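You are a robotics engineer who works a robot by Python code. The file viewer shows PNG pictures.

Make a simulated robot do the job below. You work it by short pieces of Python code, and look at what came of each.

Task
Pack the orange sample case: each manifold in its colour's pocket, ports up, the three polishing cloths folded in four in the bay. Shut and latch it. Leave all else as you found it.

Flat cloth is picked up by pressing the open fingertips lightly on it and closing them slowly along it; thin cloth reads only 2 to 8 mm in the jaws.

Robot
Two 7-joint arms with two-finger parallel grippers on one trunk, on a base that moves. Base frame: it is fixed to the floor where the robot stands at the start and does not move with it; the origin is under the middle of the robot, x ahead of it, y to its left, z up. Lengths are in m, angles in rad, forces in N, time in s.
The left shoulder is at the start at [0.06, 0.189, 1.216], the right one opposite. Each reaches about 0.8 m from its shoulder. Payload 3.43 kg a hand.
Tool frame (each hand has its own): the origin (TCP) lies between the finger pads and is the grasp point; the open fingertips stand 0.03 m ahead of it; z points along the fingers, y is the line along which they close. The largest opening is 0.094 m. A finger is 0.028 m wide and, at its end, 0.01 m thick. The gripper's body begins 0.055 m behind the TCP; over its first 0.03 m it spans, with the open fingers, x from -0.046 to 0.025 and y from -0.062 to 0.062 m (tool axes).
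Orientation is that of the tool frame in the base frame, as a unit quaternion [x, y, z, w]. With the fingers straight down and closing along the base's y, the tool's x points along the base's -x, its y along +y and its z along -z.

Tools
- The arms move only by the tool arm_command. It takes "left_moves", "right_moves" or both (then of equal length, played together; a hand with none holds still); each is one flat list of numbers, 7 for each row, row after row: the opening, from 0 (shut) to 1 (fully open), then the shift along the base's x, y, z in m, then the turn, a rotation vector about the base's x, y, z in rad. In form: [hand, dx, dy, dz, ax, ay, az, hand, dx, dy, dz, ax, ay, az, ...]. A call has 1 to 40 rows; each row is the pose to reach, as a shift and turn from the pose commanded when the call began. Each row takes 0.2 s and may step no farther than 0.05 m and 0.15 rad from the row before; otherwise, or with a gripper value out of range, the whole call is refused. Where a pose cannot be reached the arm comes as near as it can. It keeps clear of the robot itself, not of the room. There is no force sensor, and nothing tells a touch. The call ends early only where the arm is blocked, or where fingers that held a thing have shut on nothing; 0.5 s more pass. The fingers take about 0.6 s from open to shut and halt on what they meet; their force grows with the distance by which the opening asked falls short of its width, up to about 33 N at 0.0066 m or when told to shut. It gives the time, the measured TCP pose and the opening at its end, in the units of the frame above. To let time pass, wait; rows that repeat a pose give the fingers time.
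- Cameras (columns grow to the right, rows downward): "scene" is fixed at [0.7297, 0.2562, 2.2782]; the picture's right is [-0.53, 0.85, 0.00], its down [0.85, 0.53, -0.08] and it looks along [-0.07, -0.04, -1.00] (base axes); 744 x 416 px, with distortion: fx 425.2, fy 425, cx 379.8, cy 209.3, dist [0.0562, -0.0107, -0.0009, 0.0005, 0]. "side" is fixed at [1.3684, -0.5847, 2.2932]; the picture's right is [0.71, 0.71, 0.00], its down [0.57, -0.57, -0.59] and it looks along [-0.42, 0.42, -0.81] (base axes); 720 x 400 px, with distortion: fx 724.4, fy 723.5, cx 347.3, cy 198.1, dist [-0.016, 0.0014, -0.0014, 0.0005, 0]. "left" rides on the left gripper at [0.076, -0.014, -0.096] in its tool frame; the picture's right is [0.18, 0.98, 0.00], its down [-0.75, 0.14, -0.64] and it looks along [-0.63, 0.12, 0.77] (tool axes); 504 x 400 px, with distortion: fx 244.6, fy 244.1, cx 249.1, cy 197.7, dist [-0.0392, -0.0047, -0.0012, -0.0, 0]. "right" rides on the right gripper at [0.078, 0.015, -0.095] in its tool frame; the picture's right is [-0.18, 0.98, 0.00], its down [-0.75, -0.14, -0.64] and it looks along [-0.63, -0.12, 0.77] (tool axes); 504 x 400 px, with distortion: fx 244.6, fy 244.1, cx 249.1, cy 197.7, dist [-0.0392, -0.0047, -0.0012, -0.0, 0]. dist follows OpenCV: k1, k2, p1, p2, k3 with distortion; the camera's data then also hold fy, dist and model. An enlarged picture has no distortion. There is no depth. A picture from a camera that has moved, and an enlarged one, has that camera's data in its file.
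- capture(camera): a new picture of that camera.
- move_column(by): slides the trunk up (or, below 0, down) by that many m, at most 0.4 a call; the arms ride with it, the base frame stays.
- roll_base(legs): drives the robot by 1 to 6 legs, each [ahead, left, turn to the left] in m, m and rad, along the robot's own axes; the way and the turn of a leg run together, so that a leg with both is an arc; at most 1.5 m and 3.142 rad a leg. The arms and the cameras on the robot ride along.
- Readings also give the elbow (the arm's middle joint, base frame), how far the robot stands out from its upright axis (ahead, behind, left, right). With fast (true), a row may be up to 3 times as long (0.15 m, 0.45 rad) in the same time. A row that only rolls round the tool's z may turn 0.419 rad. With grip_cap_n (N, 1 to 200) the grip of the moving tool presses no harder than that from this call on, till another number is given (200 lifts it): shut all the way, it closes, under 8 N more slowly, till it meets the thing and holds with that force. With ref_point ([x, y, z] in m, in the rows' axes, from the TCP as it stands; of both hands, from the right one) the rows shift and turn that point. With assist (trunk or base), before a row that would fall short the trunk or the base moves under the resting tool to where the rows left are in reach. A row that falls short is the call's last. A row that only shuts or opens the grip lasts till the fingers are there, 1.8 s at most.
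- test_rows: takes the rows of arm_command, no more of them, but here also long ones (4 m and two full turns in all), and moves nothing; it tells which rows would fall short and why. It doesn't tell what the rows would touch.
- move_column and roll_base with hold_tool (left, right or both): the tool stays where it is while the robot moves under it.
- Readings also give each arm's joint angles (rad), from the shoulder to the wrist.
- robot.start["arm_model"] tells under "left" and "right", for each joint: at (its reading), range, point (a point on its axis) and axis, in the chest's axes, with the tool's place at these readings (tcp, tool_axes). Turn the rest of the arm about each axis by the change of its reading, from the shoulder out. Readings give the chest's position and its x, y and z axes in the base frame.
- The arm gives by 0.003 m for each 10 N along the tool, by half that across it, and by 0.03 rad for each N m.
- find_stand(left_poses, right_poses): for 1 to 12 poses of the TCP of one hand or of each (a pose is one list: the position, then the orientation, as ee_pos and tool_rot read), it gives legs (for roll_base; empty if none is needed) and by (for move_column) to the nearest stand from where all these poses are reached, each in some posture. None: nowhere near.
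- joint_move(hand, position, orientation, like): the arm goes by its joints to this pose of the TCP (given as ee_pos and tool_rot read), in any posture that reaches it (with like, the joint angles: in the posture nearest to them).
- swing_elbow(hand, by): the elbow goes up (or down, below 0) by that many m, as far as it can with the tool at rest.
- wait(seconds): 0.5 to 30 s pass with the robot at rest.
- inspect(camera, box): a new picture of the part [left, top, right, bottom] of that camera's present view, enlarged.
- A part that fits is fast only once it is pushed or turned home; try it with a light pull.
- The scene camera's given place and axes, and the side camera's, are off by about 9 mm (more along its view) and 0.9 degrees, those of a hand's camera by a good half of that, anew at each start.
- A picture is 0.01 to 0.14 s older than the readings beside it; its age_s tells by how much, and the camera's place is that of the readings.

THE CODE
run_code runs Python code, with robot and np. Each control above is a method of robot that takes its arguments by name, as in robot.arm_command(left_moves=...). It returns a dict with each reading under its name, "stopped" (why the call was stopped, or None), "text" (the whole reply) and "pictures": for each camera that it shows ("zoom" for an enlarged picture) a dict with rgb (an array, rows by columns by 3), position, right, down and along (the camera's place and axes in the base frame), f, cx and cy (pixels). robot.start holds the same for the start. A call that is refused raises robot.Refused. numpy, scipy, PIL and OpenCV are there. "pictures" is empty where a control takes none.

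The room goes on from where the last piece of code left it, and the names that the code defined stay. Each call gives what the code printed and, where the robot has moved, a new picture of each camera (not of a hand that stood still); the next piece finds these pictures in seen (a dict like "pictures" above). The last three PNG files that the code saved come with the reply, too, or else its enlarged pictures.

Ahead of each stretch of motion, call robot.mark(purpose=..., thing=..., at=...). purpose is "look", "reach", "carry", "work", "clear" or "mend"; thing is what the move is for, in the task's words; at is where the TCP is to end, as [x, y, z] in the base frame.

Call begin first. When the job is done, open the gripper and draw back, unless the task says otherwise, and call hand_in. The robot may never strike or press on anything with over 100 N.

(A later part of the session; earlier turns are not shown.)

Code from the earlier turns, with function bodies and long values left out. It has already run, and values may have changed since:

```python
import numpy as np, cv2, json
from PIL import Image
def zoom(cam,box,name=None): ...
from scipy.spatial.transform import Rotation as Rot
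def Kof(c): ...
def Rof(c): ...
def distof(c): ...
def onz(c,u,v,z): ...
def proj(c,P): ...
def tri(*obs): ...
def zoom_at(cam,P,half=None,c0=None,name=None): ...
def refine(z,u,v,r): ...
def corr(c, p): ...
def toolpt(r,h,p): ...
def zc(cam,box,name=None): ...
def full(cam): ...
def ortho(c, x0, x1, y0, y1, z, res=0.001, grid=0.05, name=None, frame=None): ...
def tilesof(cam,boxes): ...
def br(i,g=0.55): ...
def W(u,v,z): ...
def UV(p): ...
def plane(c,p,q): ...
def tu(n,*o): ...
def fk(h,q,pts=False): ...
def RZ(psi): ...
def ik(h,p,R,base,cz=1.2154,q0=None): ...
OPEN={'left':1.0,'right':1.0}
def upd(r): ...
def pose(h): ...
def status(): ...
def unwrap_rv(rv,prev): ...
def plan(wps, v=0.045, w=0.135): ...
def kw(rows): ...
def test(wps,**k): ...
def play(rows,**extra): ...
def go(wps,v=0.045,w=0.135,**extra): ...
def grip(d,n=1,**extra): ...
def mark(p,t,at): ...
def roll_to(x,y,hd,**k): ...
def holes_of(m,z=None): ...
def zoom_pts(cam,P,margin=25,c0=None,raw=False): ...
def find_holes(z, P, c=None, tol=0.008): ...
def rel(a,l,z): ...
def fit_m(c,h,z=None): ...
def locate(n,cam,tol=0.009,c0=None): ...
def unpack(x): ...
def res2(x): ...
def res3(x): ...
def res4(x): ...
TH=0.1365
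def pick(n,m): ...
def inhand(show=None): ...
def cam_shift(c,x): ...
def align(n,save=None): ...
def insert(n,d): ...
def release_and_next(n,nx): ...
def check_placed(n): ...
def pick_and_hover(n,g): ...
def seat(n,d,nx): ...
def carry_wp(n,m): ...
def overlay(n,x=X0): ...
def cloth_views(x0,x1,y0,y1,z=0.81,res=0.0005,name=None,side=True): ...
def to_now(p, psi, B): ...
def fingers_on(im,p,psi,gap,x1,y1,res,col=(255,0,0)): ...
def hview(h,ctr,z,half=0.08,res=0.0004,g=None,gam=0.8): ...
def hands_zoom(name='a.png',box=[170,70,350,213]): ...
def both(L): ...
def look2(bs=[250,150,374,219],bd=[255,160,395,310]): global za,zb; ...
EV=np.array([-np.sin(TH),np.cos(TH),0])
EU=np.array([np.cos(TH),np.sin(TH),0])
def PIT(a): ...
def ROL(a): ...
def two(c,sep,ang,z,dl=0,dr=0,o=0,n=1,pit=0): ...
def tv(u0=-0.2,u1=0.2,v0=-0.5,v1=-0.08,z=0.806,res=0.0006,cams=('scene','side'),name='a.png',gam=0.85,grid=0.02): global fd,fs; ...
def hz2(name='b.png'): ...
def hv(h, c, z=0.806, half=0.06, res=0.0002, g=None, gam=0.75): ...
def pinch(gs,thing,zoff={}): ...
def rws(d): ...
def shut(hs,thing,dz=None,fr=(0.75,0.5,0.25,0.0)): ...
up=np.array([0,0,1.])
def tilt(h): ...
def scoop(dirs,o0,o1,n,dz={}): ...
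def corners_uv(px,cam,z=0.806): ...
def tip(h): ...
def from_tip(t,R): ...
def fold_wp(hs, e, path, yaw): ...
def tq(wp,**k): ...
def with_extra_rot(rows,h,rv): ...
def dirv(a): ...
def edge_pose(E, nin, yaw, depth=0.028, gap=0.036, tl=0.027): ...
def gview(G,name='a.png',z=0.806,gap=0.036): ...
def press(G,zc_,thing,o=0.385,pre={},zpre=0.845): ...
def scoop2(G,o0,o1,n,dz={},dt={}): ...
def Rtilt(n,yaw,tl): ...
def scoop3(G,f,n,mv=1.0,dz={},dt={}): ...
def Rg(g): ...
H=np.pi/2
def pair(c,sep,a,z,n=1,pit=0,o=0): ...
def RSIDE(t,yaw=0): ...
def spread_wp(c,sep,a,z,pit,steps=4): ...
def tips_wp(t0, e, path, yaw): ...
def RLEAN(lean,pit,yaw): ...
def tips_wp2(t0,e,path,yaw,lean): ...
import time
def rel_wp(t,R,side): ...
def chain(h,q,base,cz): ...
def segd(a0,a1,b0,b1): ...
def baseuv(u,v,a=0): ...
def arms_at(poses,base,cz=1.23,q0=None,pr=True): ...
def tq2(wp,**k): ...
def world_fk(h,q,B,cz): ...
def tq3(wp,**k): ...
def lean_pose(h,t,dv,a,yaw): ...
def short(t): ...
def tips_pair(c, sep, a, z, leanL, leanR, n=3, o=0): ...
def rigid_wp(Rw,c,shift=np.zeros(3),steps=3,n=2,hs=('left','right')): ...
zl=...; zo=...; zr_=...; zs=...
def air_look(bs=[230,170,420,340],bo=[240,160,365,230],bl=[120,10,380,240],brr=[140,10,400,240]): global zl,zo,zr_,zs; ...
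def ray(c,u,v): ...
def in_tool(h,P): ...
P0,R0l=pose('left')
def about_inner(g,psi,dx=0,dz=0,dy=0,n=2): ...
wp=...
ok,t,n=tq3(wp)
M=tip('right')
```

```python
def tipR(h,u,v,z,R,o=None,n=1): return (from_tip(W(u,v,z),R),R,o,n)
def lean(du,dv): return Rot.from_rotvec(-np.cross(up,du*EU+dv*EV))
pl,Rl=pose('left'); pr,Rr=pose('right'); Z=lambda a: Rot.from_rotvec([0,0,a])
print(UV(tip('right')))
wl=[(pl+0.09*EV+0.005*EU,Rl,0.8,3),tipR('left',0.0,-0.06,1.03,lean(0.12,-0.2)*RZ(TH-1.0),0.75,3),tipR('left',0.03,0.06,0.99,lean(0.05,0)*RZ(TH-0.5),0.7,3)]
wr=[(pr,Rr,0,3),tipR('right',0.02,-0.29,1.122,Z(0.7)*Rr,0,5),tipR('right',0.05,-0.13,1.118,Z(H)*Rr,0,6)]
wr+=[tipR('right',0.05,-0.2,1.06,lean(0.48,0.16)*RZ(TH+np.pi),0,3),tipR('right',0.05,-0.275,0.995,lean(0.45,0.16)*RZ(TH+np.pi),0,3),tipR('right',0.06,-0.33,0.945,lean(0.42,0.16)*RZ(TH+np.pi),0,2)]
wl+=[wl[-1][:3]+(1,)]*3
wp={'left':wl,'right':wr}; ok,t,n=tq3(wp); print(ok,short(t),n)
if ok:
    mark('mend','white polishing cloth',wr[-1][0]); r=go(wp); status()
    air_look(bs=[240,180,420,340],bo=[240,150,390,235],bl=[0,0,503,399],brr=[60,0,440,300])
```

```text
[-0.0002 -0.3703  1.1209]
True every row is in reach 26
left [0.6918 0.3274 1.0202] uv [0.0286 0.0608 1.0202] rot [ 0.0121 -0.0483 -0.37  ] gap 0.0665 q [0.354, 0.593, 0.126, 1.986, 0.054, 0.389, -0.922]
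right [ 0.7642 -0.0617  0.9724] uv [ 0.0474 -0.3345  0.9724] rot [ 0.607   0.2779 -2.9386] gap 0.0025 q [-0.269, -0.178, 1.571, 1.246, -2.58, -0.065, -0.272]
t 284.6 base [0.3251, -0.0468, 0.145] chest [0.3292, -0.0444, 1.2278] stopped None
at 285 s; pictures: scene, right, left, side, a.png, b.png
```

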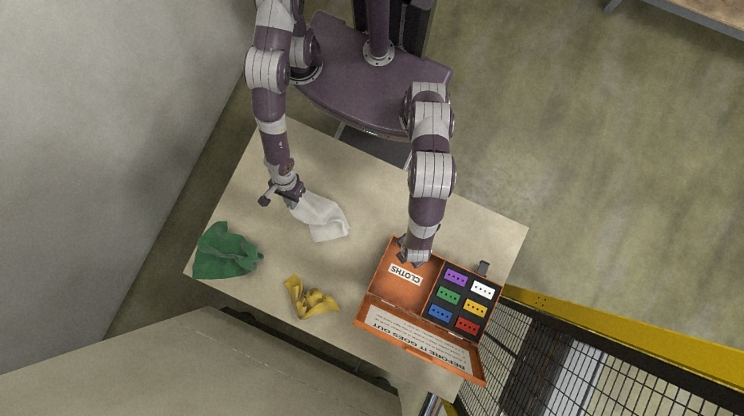

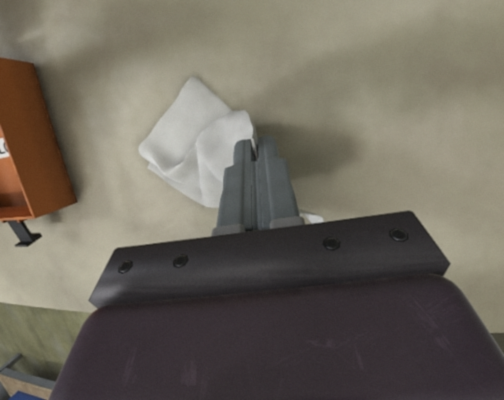

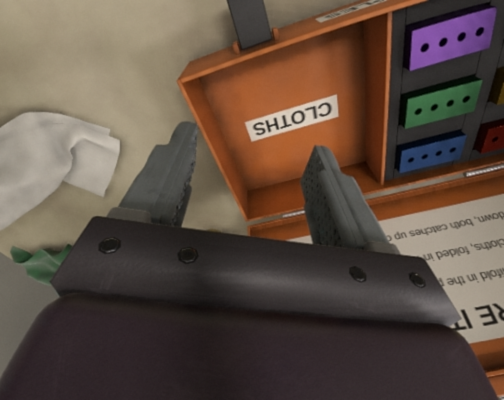

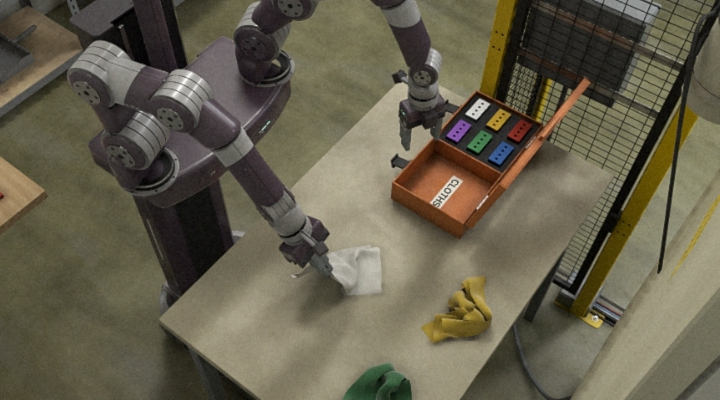

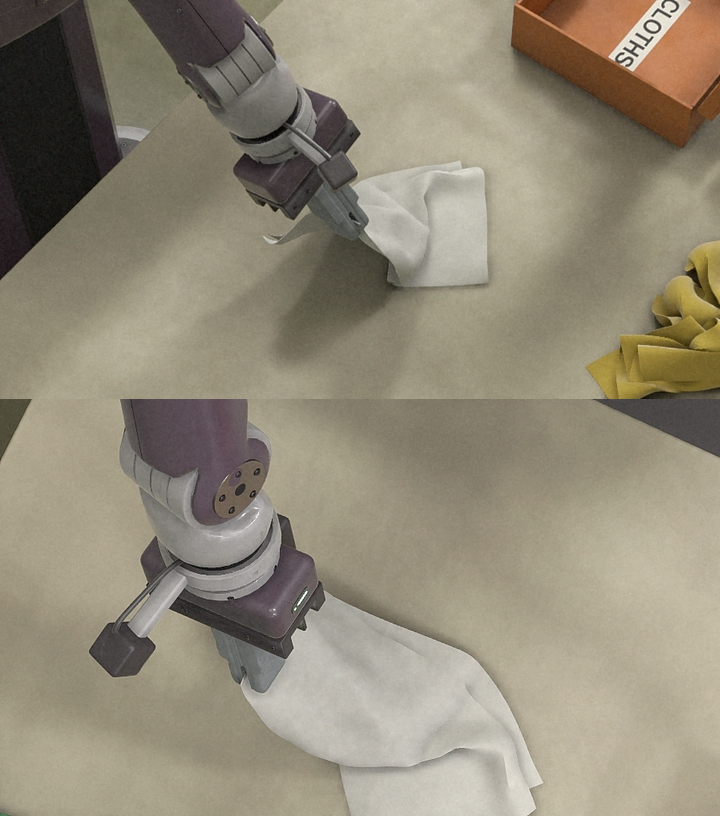

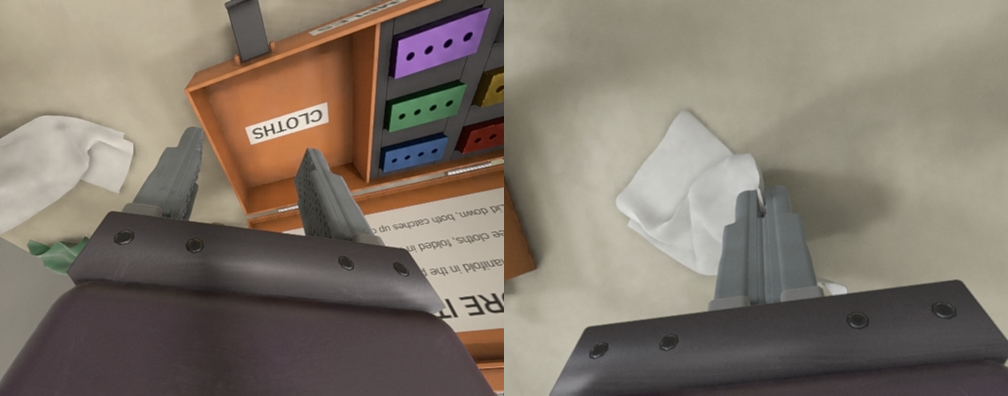

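```python
tu('AB',(zs,263,238),(zr_,345,290))
tu('F',(zs,488,283),(zr_,180,111))
tu('A2',(zs,485,168),(zr_,112,203))
tu('bulge',(zs,398,280),(zr_,248,157))
print(UV(tip('right')))
tv(-0.15,0.25,-0.5,-0.05,res=0.0007,name='c.png')
```

```text
AB [-0.006  -0.3709  0.9056] [0.0072, 0.0072]
F [ 0.1473 -0.2436  0.8226] [0.0032, 0.0032]
A2 [ 0.076  -0.1533  0.8329] [0.0009, 0.0009]
bulge [ 0.0948 -0.3104  0.8651] [0.0033, 0.0033]
[ 0.0595 -0.33    0.9453]
at 285 s; pictures: c.png
```

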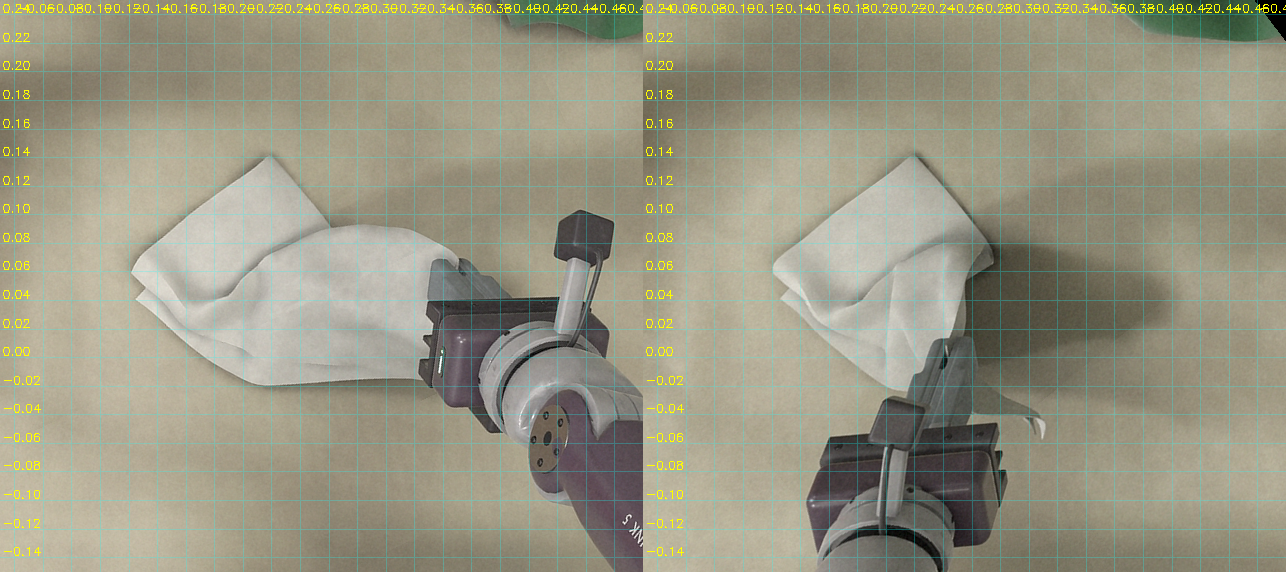

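```python
def RO(yaw,out,trail):
    # yaw: table-frame yaw of the right hand; out: lean towards its camera side; trail: lean towards the cloth's body
    c=np.array([np.cos(yaw+np.pi),np.sin(yaw+np.pi)]); b=np.array([-c[1],c[0]]); l=out*c+trail*b; return lean(*l)*RZ(TH+yaw)
wr=[tipR('right',0.025,-0.375,0.93,RO(np.pi-0.3,0.36,0.16),0,3),tipR('right',-0.008,-0.425,0.895,RO(np.pi-0.58,0.28,0.16),0,3)]
wp={'right':wr}; ok,t,n=tq3(wp); print(ok,short(t),n)
if ok:
    mark('mend','white polishing cloth',wr[-1][0]); r=go(wp); status()
    air_look(bs=[200,200,400,360],bo=[220,130,380,220],bl=[0,50,250,300],brr=[60,0,440,300]); tv(-0.17,0.23,-0.55,-0.1,res=0.0007,name='c.png')
```

```text
True every row is in reach 6
left [0.6922 0.3273 1.0202] uv [0.029  0.0607 1.0202] rot [ 0.0141 -0.0483 -0.37  ] gap 0.0665 q [0.354, 0.595, 0.126, 1.984, 0.054, 0.391, -0.922]
right [ 0.7126 -0.16    0.9232] uv [-0.0171 -0.4249  0.9232] rot [-0.4235 -0.1329  2.6655] gap 0.0025 q [-0.098, -0.175, 1.62, 1.431, -2.389, 0.075, -0.072]
t 286.8 base [0.3251, -0.0468, 0.145] chest [0.3294, -0.0448, 1.2278] stopped None
at 287 s; pictures: scene, right, side, a.png, b.png, c.png
```

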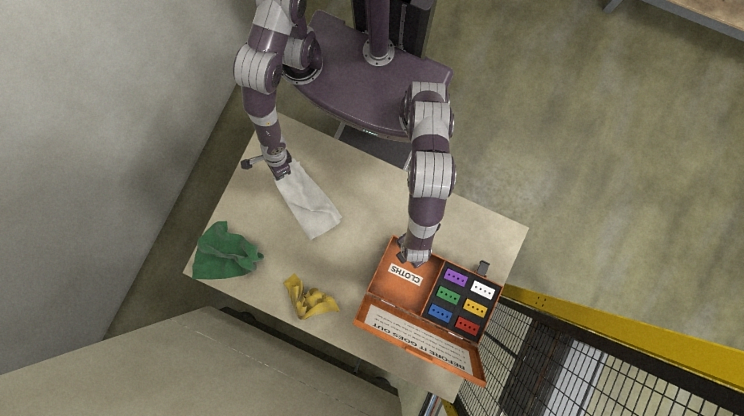

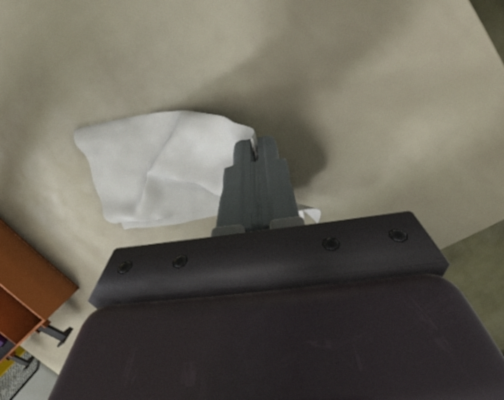

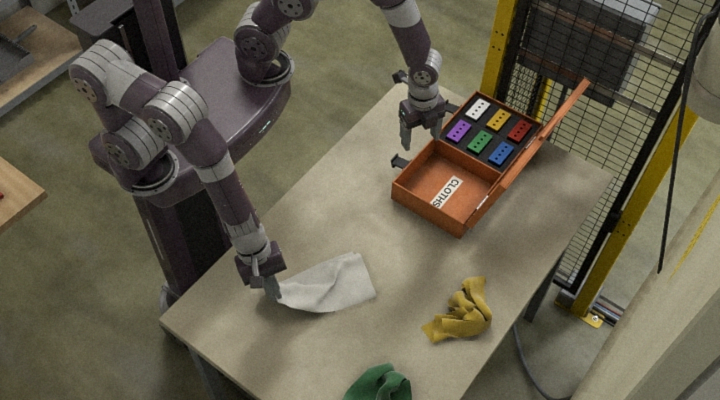

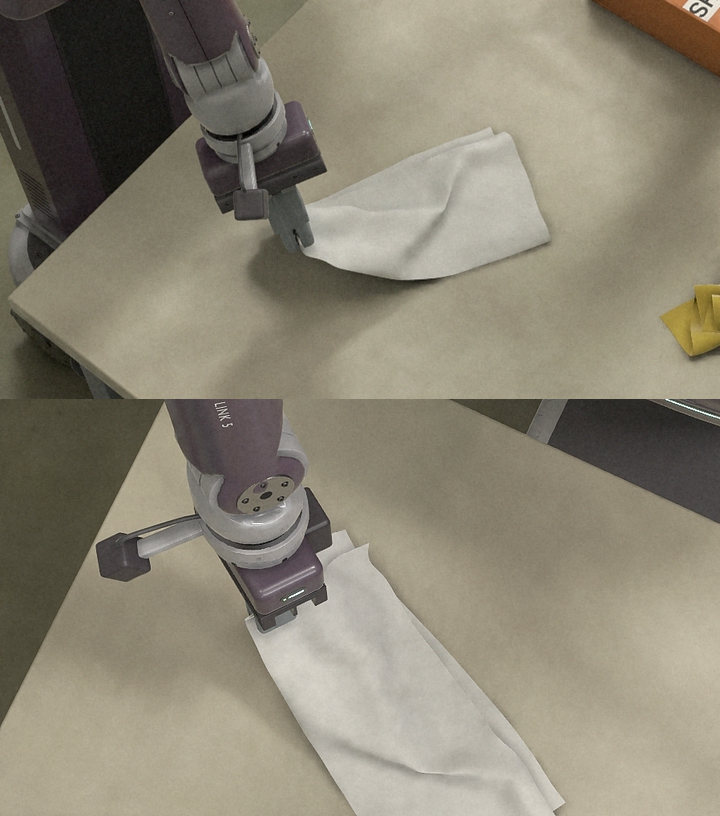

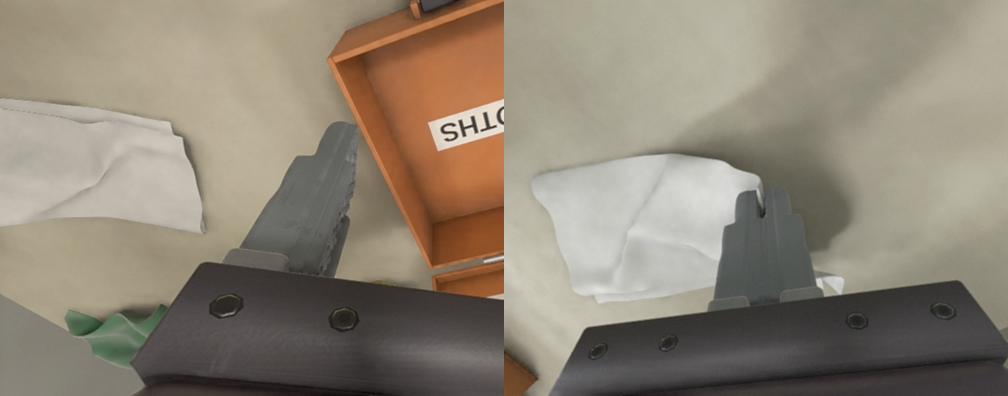

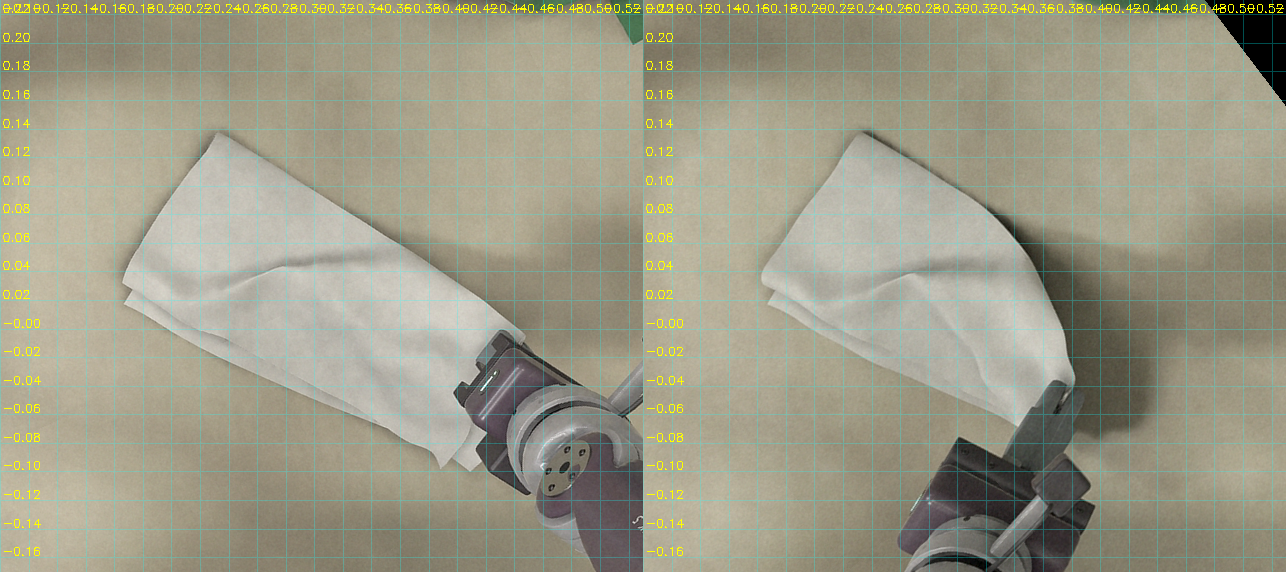

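```python
yw=np.pi-0.565; f=np.array([-0.536,-0.844])
wr=[tipR('right',-0.004,-0.447,0.852,RO(yw,0.18,0.12),0,2),tipR('right',-0.001,-0.457,0.819,RO(yw,0.08,0.08),0,2)]
for s,z,o,n in [(0.016,0.818,0.35,3),(0.032,0.826,0.38,2),(0.04,0.87,0.42,1)]:
    wr.append(tipR('right',-0.001+s*f[0],-0.457+s*f[1],z,RO(yw,0.08,0.08),o,n))
wp={'right':wr}; ok,t,n=tq3(wp); print(ok,short(t),n)
if ok:
    mark('mend','white polishing cloth',wr[-1][0]); r=go(wp); status()
    tv(-0.17,0.23,-0.55,-0.1,res=0.0007,name='c.png')
```

```text
True every row is in reach 10
left [0.6916 0.3272 1.0204] uv [0.0284 0.0607 1.0204] rot [ 0.0141 -0.0483 -0.37  ] gap 0.0665 q [0.354, 0.593, 0.126, 1.986, 0.054, 0.389, -0.922]
right [ 0.7131 -0.2274  0.9002] uv [-0.0257 -0.4917  0.9002] rot [-0.1363 -0.0863  2.7156] gap 0.0391 q [0.194, 0.208, 1.262, 1.496, -2.529, -0.082, -0.234]
t 289.6 base [0.3251, -0.0468, 0.145] chest [0.3289, -0.0447, 1.2277] stopped None
at 290 s; pictures: scene, right, side, c.png
```

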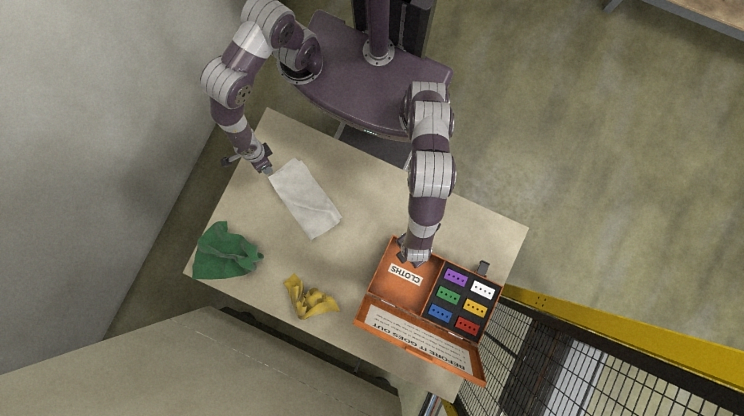

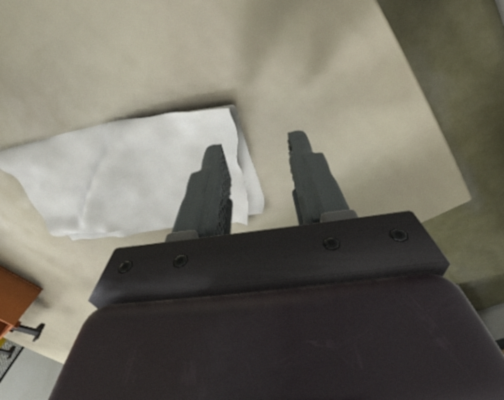

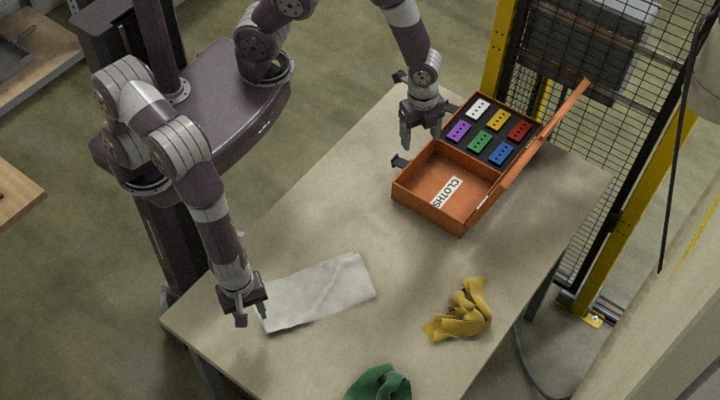

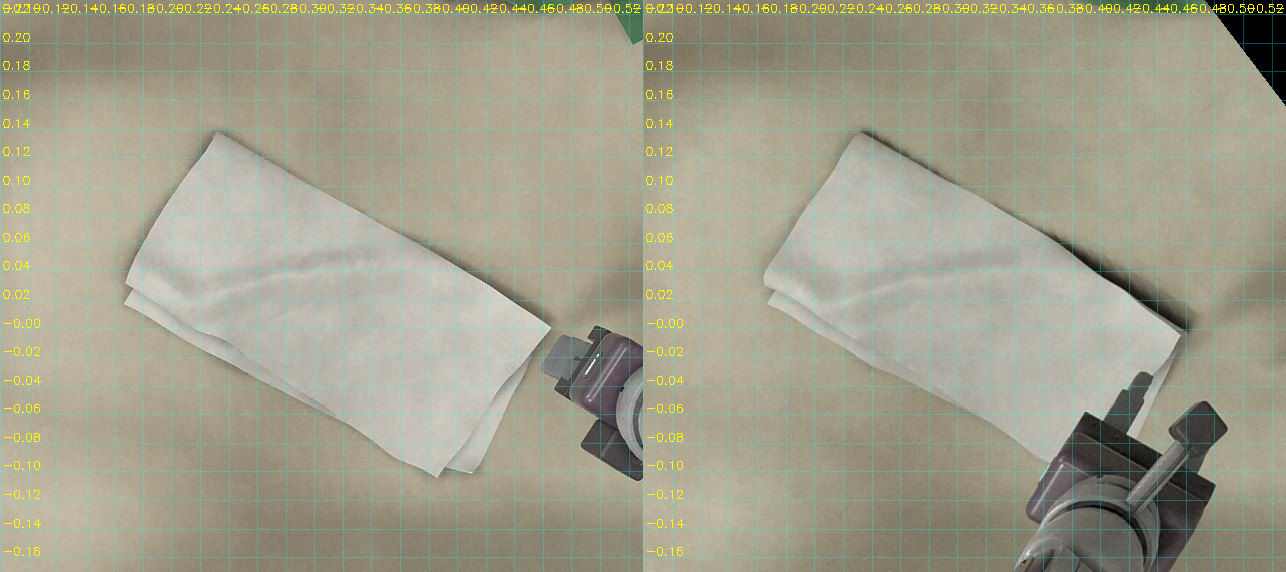

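```python
C=np.array([0.0695,-0.368])+0.052*np.array([-0.857,0.516]); dd=np.array([0.505,0.863]); psi=np.arctan2(dd[1],dd[0])-H
Rp=PIT(0.012)*RZ(TH+psi); o=0.064/0.094
wl=[(W(0.03,-0.13,0.975),PIT(0.03)*RZ(TH+psi),o,2),(W(C[0],C[1]+0.015,0.895),Rp,o,2),(W(*C,0.846),Rp,o,2)]
pr,Rr=pose('right')
wr=[(W(-0.015,-0.53,0.96),Rr,None,2),(W(0.0,-0.56,1.0),Rr,None,2),(W(0.0,-0.56,1.0),Rr,None,1)]
wp={'left':wl,'right':wr}; ok,t,n=tq3(wp); print(C,psi,ok,short(t),n)
if ok:
    mark('reach','white polishing cloth',W(*C,0.833)); r=go(wp); status(); t0_=tilt('left'); print(t0_)
    zc_=0.8335; r=go({'left':[(W(*C,zc_),Rp,o,2)]}); print('lag',r['left_ee_pos'][2]-zc_,tilt('left'),r['stopped'])
    Image.fromarray(br(zc('left',[110,60,410,250])['rgb'],0.8)).save('b.png')
    z=zc('side',[255,240,385,340]); Image.fromarray(br(z['rgb'],0.85)).save('a.png')
```

```text
[ 0.0249 -0.3412] -0.5294422396689817 True every row is in reach 13
left [ 0.7434 -0.0712  0.846 ] uv [ 0.0255 -0.3411  0.846 ] rot [ 0.006  -0.0101 -0.3885] gap 0.0634 q [-0.674, 1.199, 0.133, 1.447, -0.026, 0.354, 0.166]
right [ 0.748  -0.2919  0.9995] uv [ 0.0001 -0.5604  0.9995] rot [-0.1308 -0.0863  2.7159] gap 0.0391 q [0.386, 0.429, 0.422, 2.002, -2.822, -0.204, -0.129]
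t 293.3 base [0.3251, -0.0468, 0.145] chest [0.3307, -0.0467, 1.2306] stopped None
[0.0114 0.0024]
lag 0.0023999999999999577 [ 0.0127 -0.0001] None
at 294 s; pictures: scene, right, left, side, b.png, a.png
```

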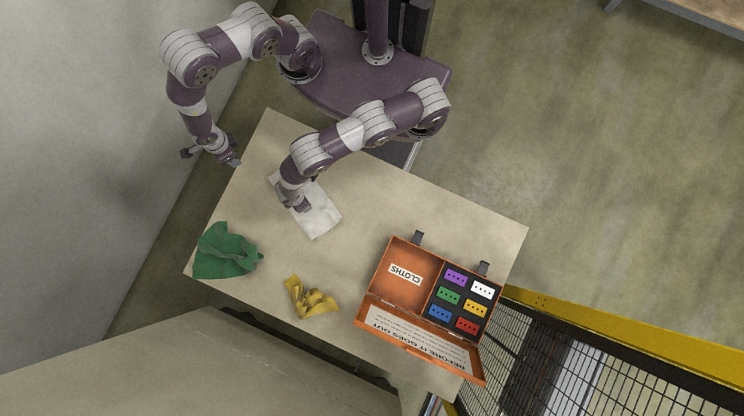

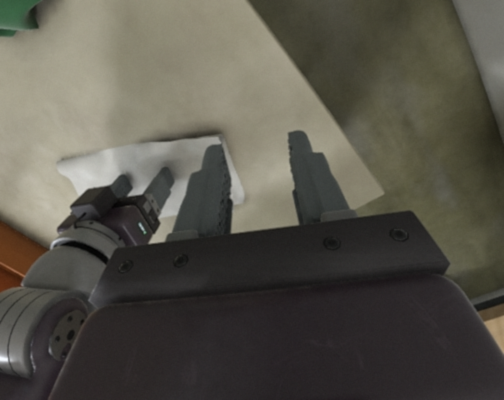

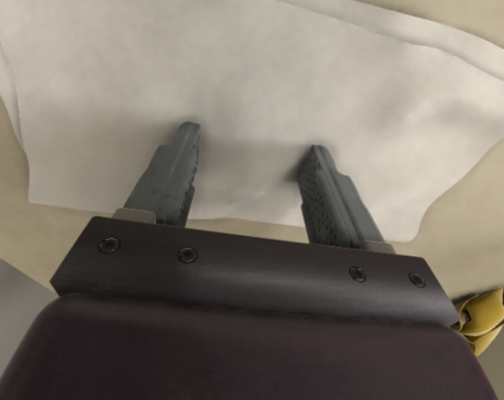

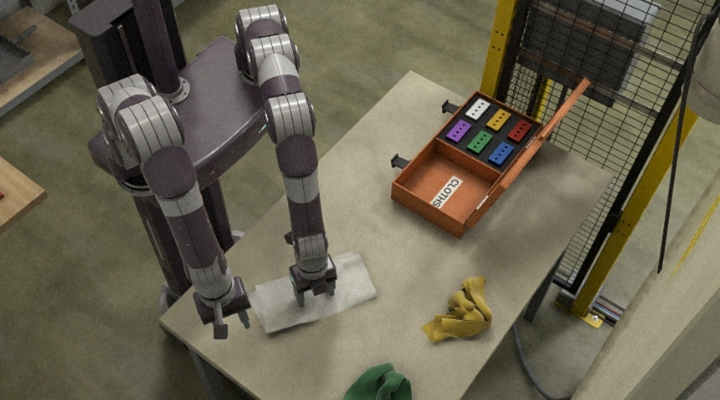

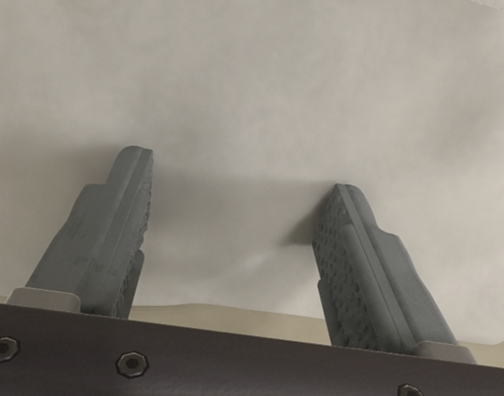

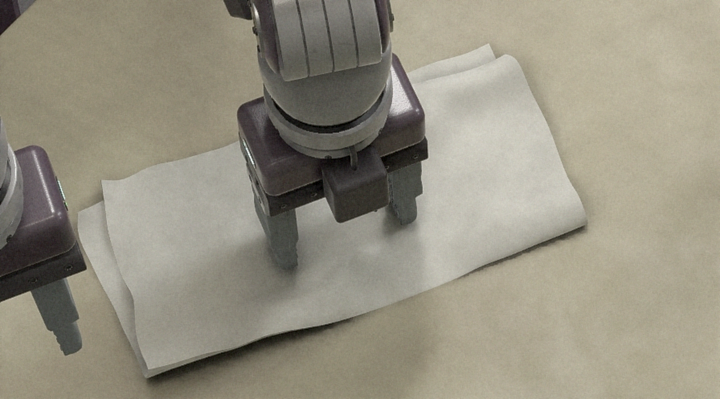

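```python
def close_to(h,o1,n,dz=0.0):
    o0=OPEN[h]; r=play({h:np.array([[o0+(o1-o0)*k/n,0,0,dz*k/n,0,0,0] for k in range(1,n+1)])}); print(h,'gap',r[h+'_finger_gap'],'z',r[h+'_ee_pos'][2],r['stopped']); return r
close_to('left',0.36,5)
Image.fromarray(br(np.hstack([full('left')['rgb'],zc('right',[40,120,260,260])['rgb']]),0.8)).save('b.png') if False else None
a=full('left')['rgb']; b=zc('right',[40,110,260,270])['rgb']; Image.fromarray(br(np.hstack([a[:396],b]),0.8)).save('b.png')
z=zc('side',[255,240,385,340]); Image.fromarray(br(z['rgb'],0.85)).save('a.png')
```

```text
left gap 0.0319 z 0.8358 None
at 296 s; pictures: scene, left, side, b.png, a.png
```

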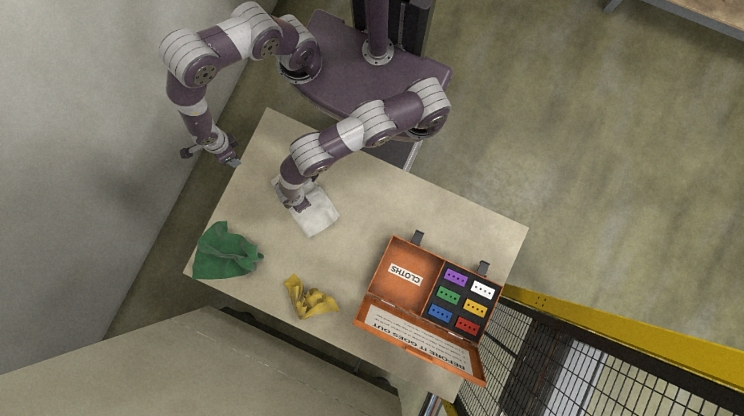

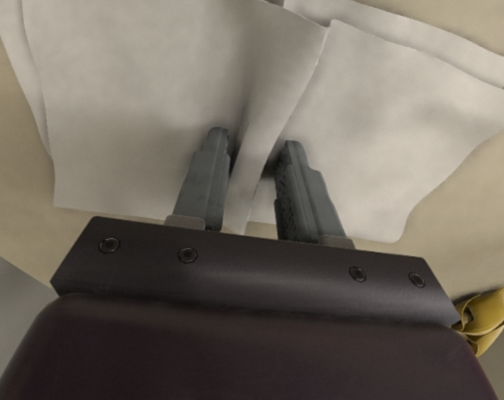

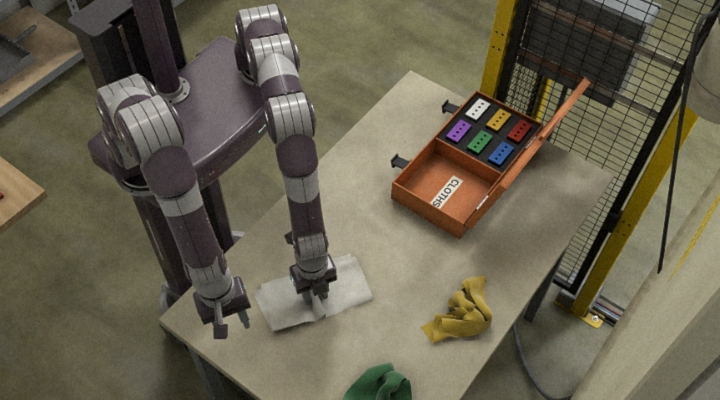

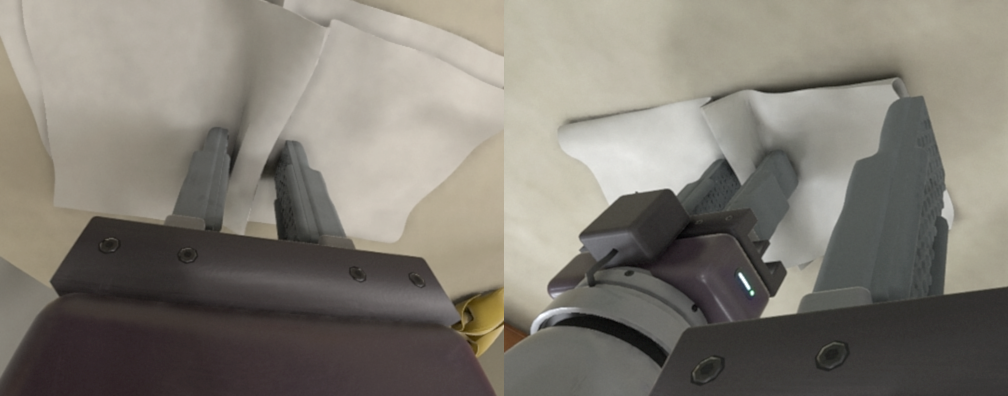

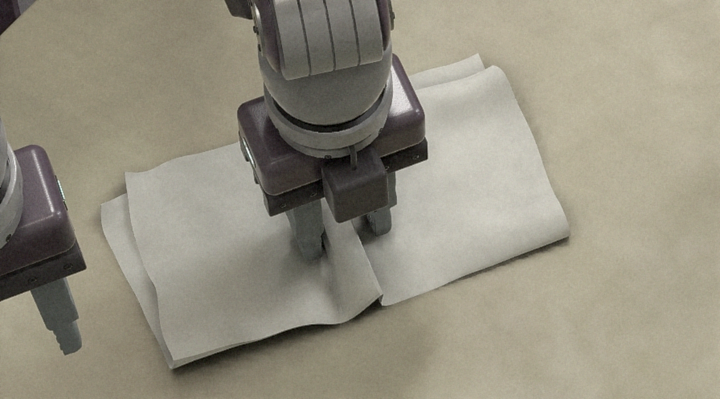

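```python
r=close_to('left',0.0,5); r=grip({'left':0}); print(r['left_finger_gap'])
p,R=pose('left')
wl=[(p+[0,0,0.07],R,0,3),(W(0.035,-0.3,1.0),PIT(0.05)*RZ(TH-0.7),0,3)]
if r['left_finger_gap']>0.002:
    wp={'left':wl}; ok,t,n=tq3(wp); print(ok,short(t),n)
    mark('carry','white polishing cloth',wl[-1][0]); r=go(wp); status()
    air_look(bs=[250,210,400,330],bo=[255,150,375,218],bl=[100,0,400,240],brr=[20,60,300,280])
```

```text
left gap 0.0127 z 0.8359 None
0.0127
True every row is in reach 6
left [ 0.7471 -0.0291  0.9974] uv [ 0.0349 -0.2999  0.9974] rot [ 0.0162 -0.0426 -0.5656] gap 0.0122 q [-0.59, 0.752, 0.124, 1.749, -0.051, 0.475, -0.077]
right [ 0.7486 -0.2919  0.9997] uv [ 0.0006 -0.5604  0.9997] rot [-0.1308 -0.0863  2.7159] gap 0.0391 q [0.386, 0.429, 0.421, 2.0, -2.824, -0.206, -0.126]
t 300.3 base [0.3251, -0.0468, 0.145] chest [0.3305, -0.0469, 1.2308] stopped None
at 300 s; pictures: scene, left, side, a.png, b.png
```

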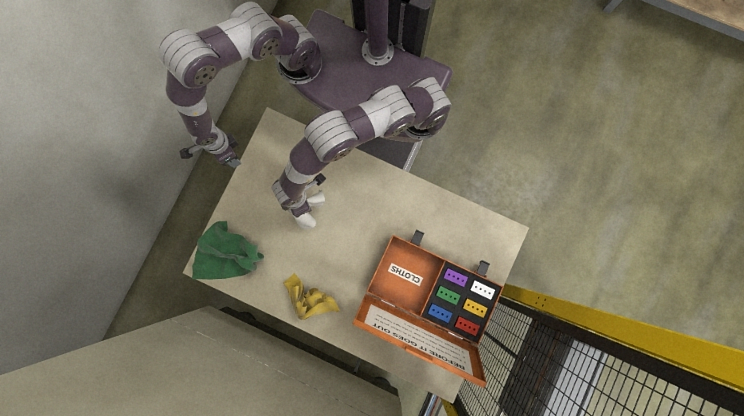

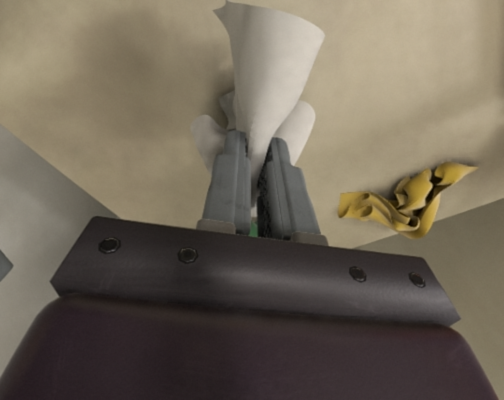

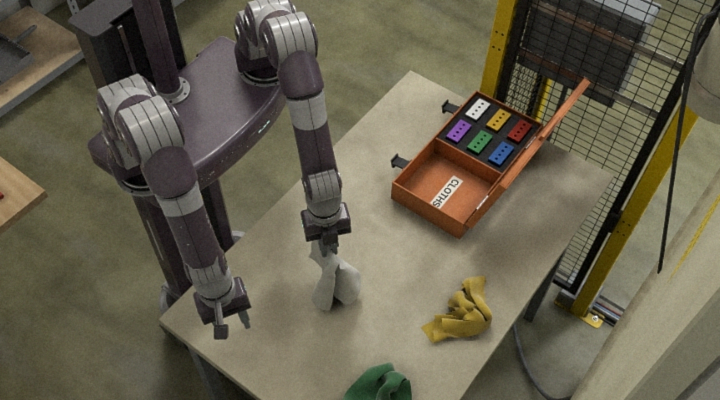

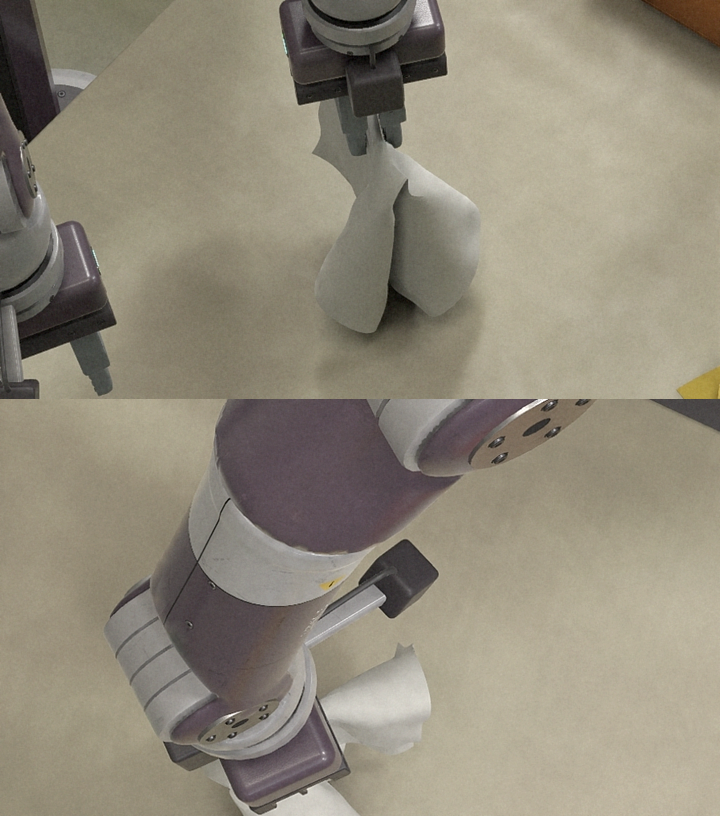

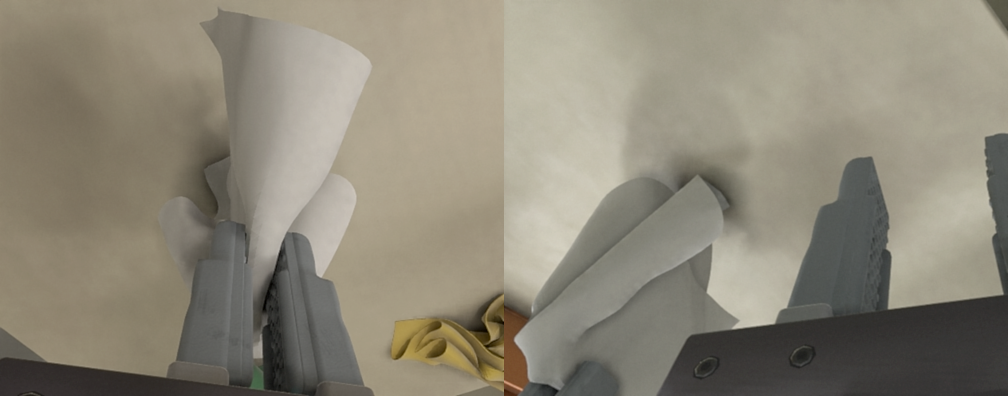

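```python
time.sleep(1)
air_look(bs=[285,225,385,325],bo=[275,175,355,235],bl=[130,-20,380,200],brr=[10,110,200,260])
```

```text
Traceback (most recent call last):
  File "code147", line 2, in <module>
    air_look(bs=[285,225,385,325],bo=[275,175,355,235],bl=[130,-20,380,200],brr=[10,110,200,260])
    ~~~~~~~~^^^^^^^^^^^^^^^^^^^^^^^^^^^^^^^^^^^^^^^^^^^^^^^^^^^^^^^^^^^^^^^^^^^^^^^^^^^^^^^^^^^^^
  File "code134", line 5, in air_look
    zs=zc('side',bs); zl=zc('left',bl); zr_=zc('right',brr); zo=zc('scene',bo)
                         ~~^^^^^^^^^^^
  File "code7", line 3, in zc
    z=zoom(cam,box,name); d=corr(z,CP[cam]); d['cam']=cam; return d
  File "code2", line 2, in zoom
    r=robot.inspect(camera=cam,box=box); z=r['pictures']['zoom']
Refused: -20 is not a number from 0 to 400
at 303 s; pictures: 906_zoom.png
```

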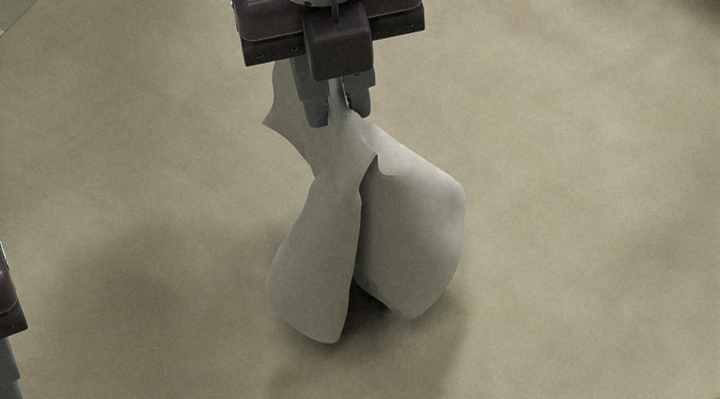

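```python
air_look(bs=[285,225,385,325],bo=[275,175,355,235],bl=[130,0,380,220],brr=[10,110,200,260])
print(UV(tip('left')))
```

```text
[ 0.0363 -0.2999  0.9674]
at 303 s; pictures: a.png, b.png
```

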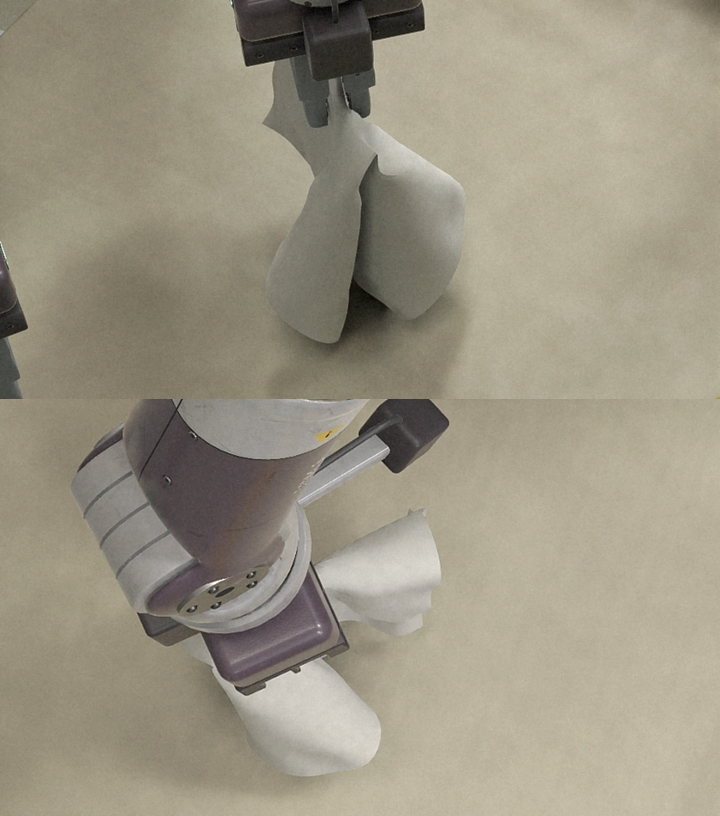

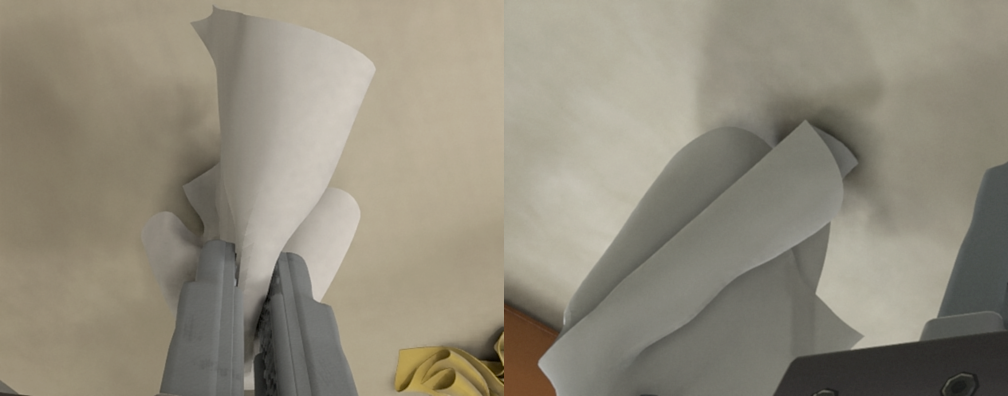

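```python
def tt(n,*o,h='left'):
    P,e=tri(*o); print(n,np.round(UV(P),3),'tool',np.round(in_tool(h,P),3),e); return P
tt('c1',(zl,191,22),(zs,262,123)); tt('c1',(zl,191,22),(zo,407,113)); tt('c2',(zl,214,6),(zo,425,111)); tt('c1r',(zl,191,22),(zr_,359,338))
tt('cone rim',(zl,375,68),(zo,435,190)); 
tt('lobe+',(zl,358,200),(zo,378,340),(zs,462,200))
tt('lobe- bottom',(zs,340,343),(zr_,302,121)); tt('lobe+ bottom',(zs,410,320),(zr_,240,128))
tt('ridge end fold side',(zs,377,153),(zr_,35,362)); tt('c3',(zl,183,186),(zr_,354,163))
```

```text
c1 [-0.031 -0.285  0.862] tool [ 0.065 -0.035  0.133] [0.001, 0.001]
c1 [-0.03  -0.289  0.84 ] tool [ 0.063 -0.038  0.155] [0.0013, 0.0013]
c2 [-0.032 -0.274  0.883] tool [ 0.072 -0.026  0.111] [0.0005, 0.0005]
c1r [-0.027 -0.285  0.86 ] tool [ 0.062 -0.032  0.134] [0.0051, 0.0051]
cone rim [ 0.001 -0.24   0.952] tool [0.066 0.023 0.044] [0.0029, 0.0029]
lobe+ [ 0.084 -0.249  0.849] tool [0.001 0.066 0.151] [0.003, 0.0069, 0.0049]
lobe- bottom [ 0.083 -0.357  0.824] tool [-0.067 -0.017  0.176] [0.0029, 0.0029]
lobe+ bottom [ 0.106 -0.32   0.82 ] tool [-0.06   0.026  0.18 ] [0.0033, 0.0033]
ridge end fold side [ 0.081 -0.316  0.978] tool [-0.045  0.017  0.021] [0.0023, 0.0023]
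c3 [ 0.046 -0.344  0.803] tool [-0.029 -0.032  0.195] [0.0054, 0.0054]
at 303 s; pictures: none, as the robot has not moved
```

```python
RL=lambda pit=0.0,y=-H: PIT(pit)*RZ(TH+y)
wl=[tipR('left',-0.02,-0.25,0.972,RL(0.05,-1.15),0,3),tipR('left',-0.05,-0.21,0.962,RL(0.03),0,3),tipR('left',0.0,-0.2,0.925,RL(0.02),0,2),tipR('left',0.06,-0.2,0.875,RL(0.0),0,3),tipR('left',0.125,-0.2,0.825,RL(0.0),0,4)]
wp={'left':wl}; ok,t,n=tq3(wp); print(ok,short(t),n)
if ok:
    mark('mend','white polishing cloth',wl[-1][0]); r=go(wp); status()
    air_look(bs=[300,210,430,310],bo=[275,190,375,260],bl=[0,0,400,260],brr=[0,60,250,280]); tv(-0.08,0.24,-0.36,-0.04,res=0.0005,name='c.png')
```

```text
True every row is in reach 17
left [0.8229 0.083  0.8555] uv [ 0.1253 -0.1991  0.8555] rot [ 0.0065  0.     -1.4335] gap 0.0019 q [-0.291, 1.229, 0.103, 1.346, -0.009, 0.457, -1.278]
right [ 0.7485 -0.2913  0.9997] uv [ 0.0006 -0.5598  0.9997] rot [-0.1308 -0.0863  2.7159] gap 0.0391 q [0.386, 0.428, 0.422, 2.002, -2.82, -0.204, -0.131]
t 306.4 base [0.3251, -0.0468, 0.145] chest [0.331, -0.0459, 1.2309] stopped None
at 307 s; pictures: scene, left, side, a.png, b.png, c.png
```

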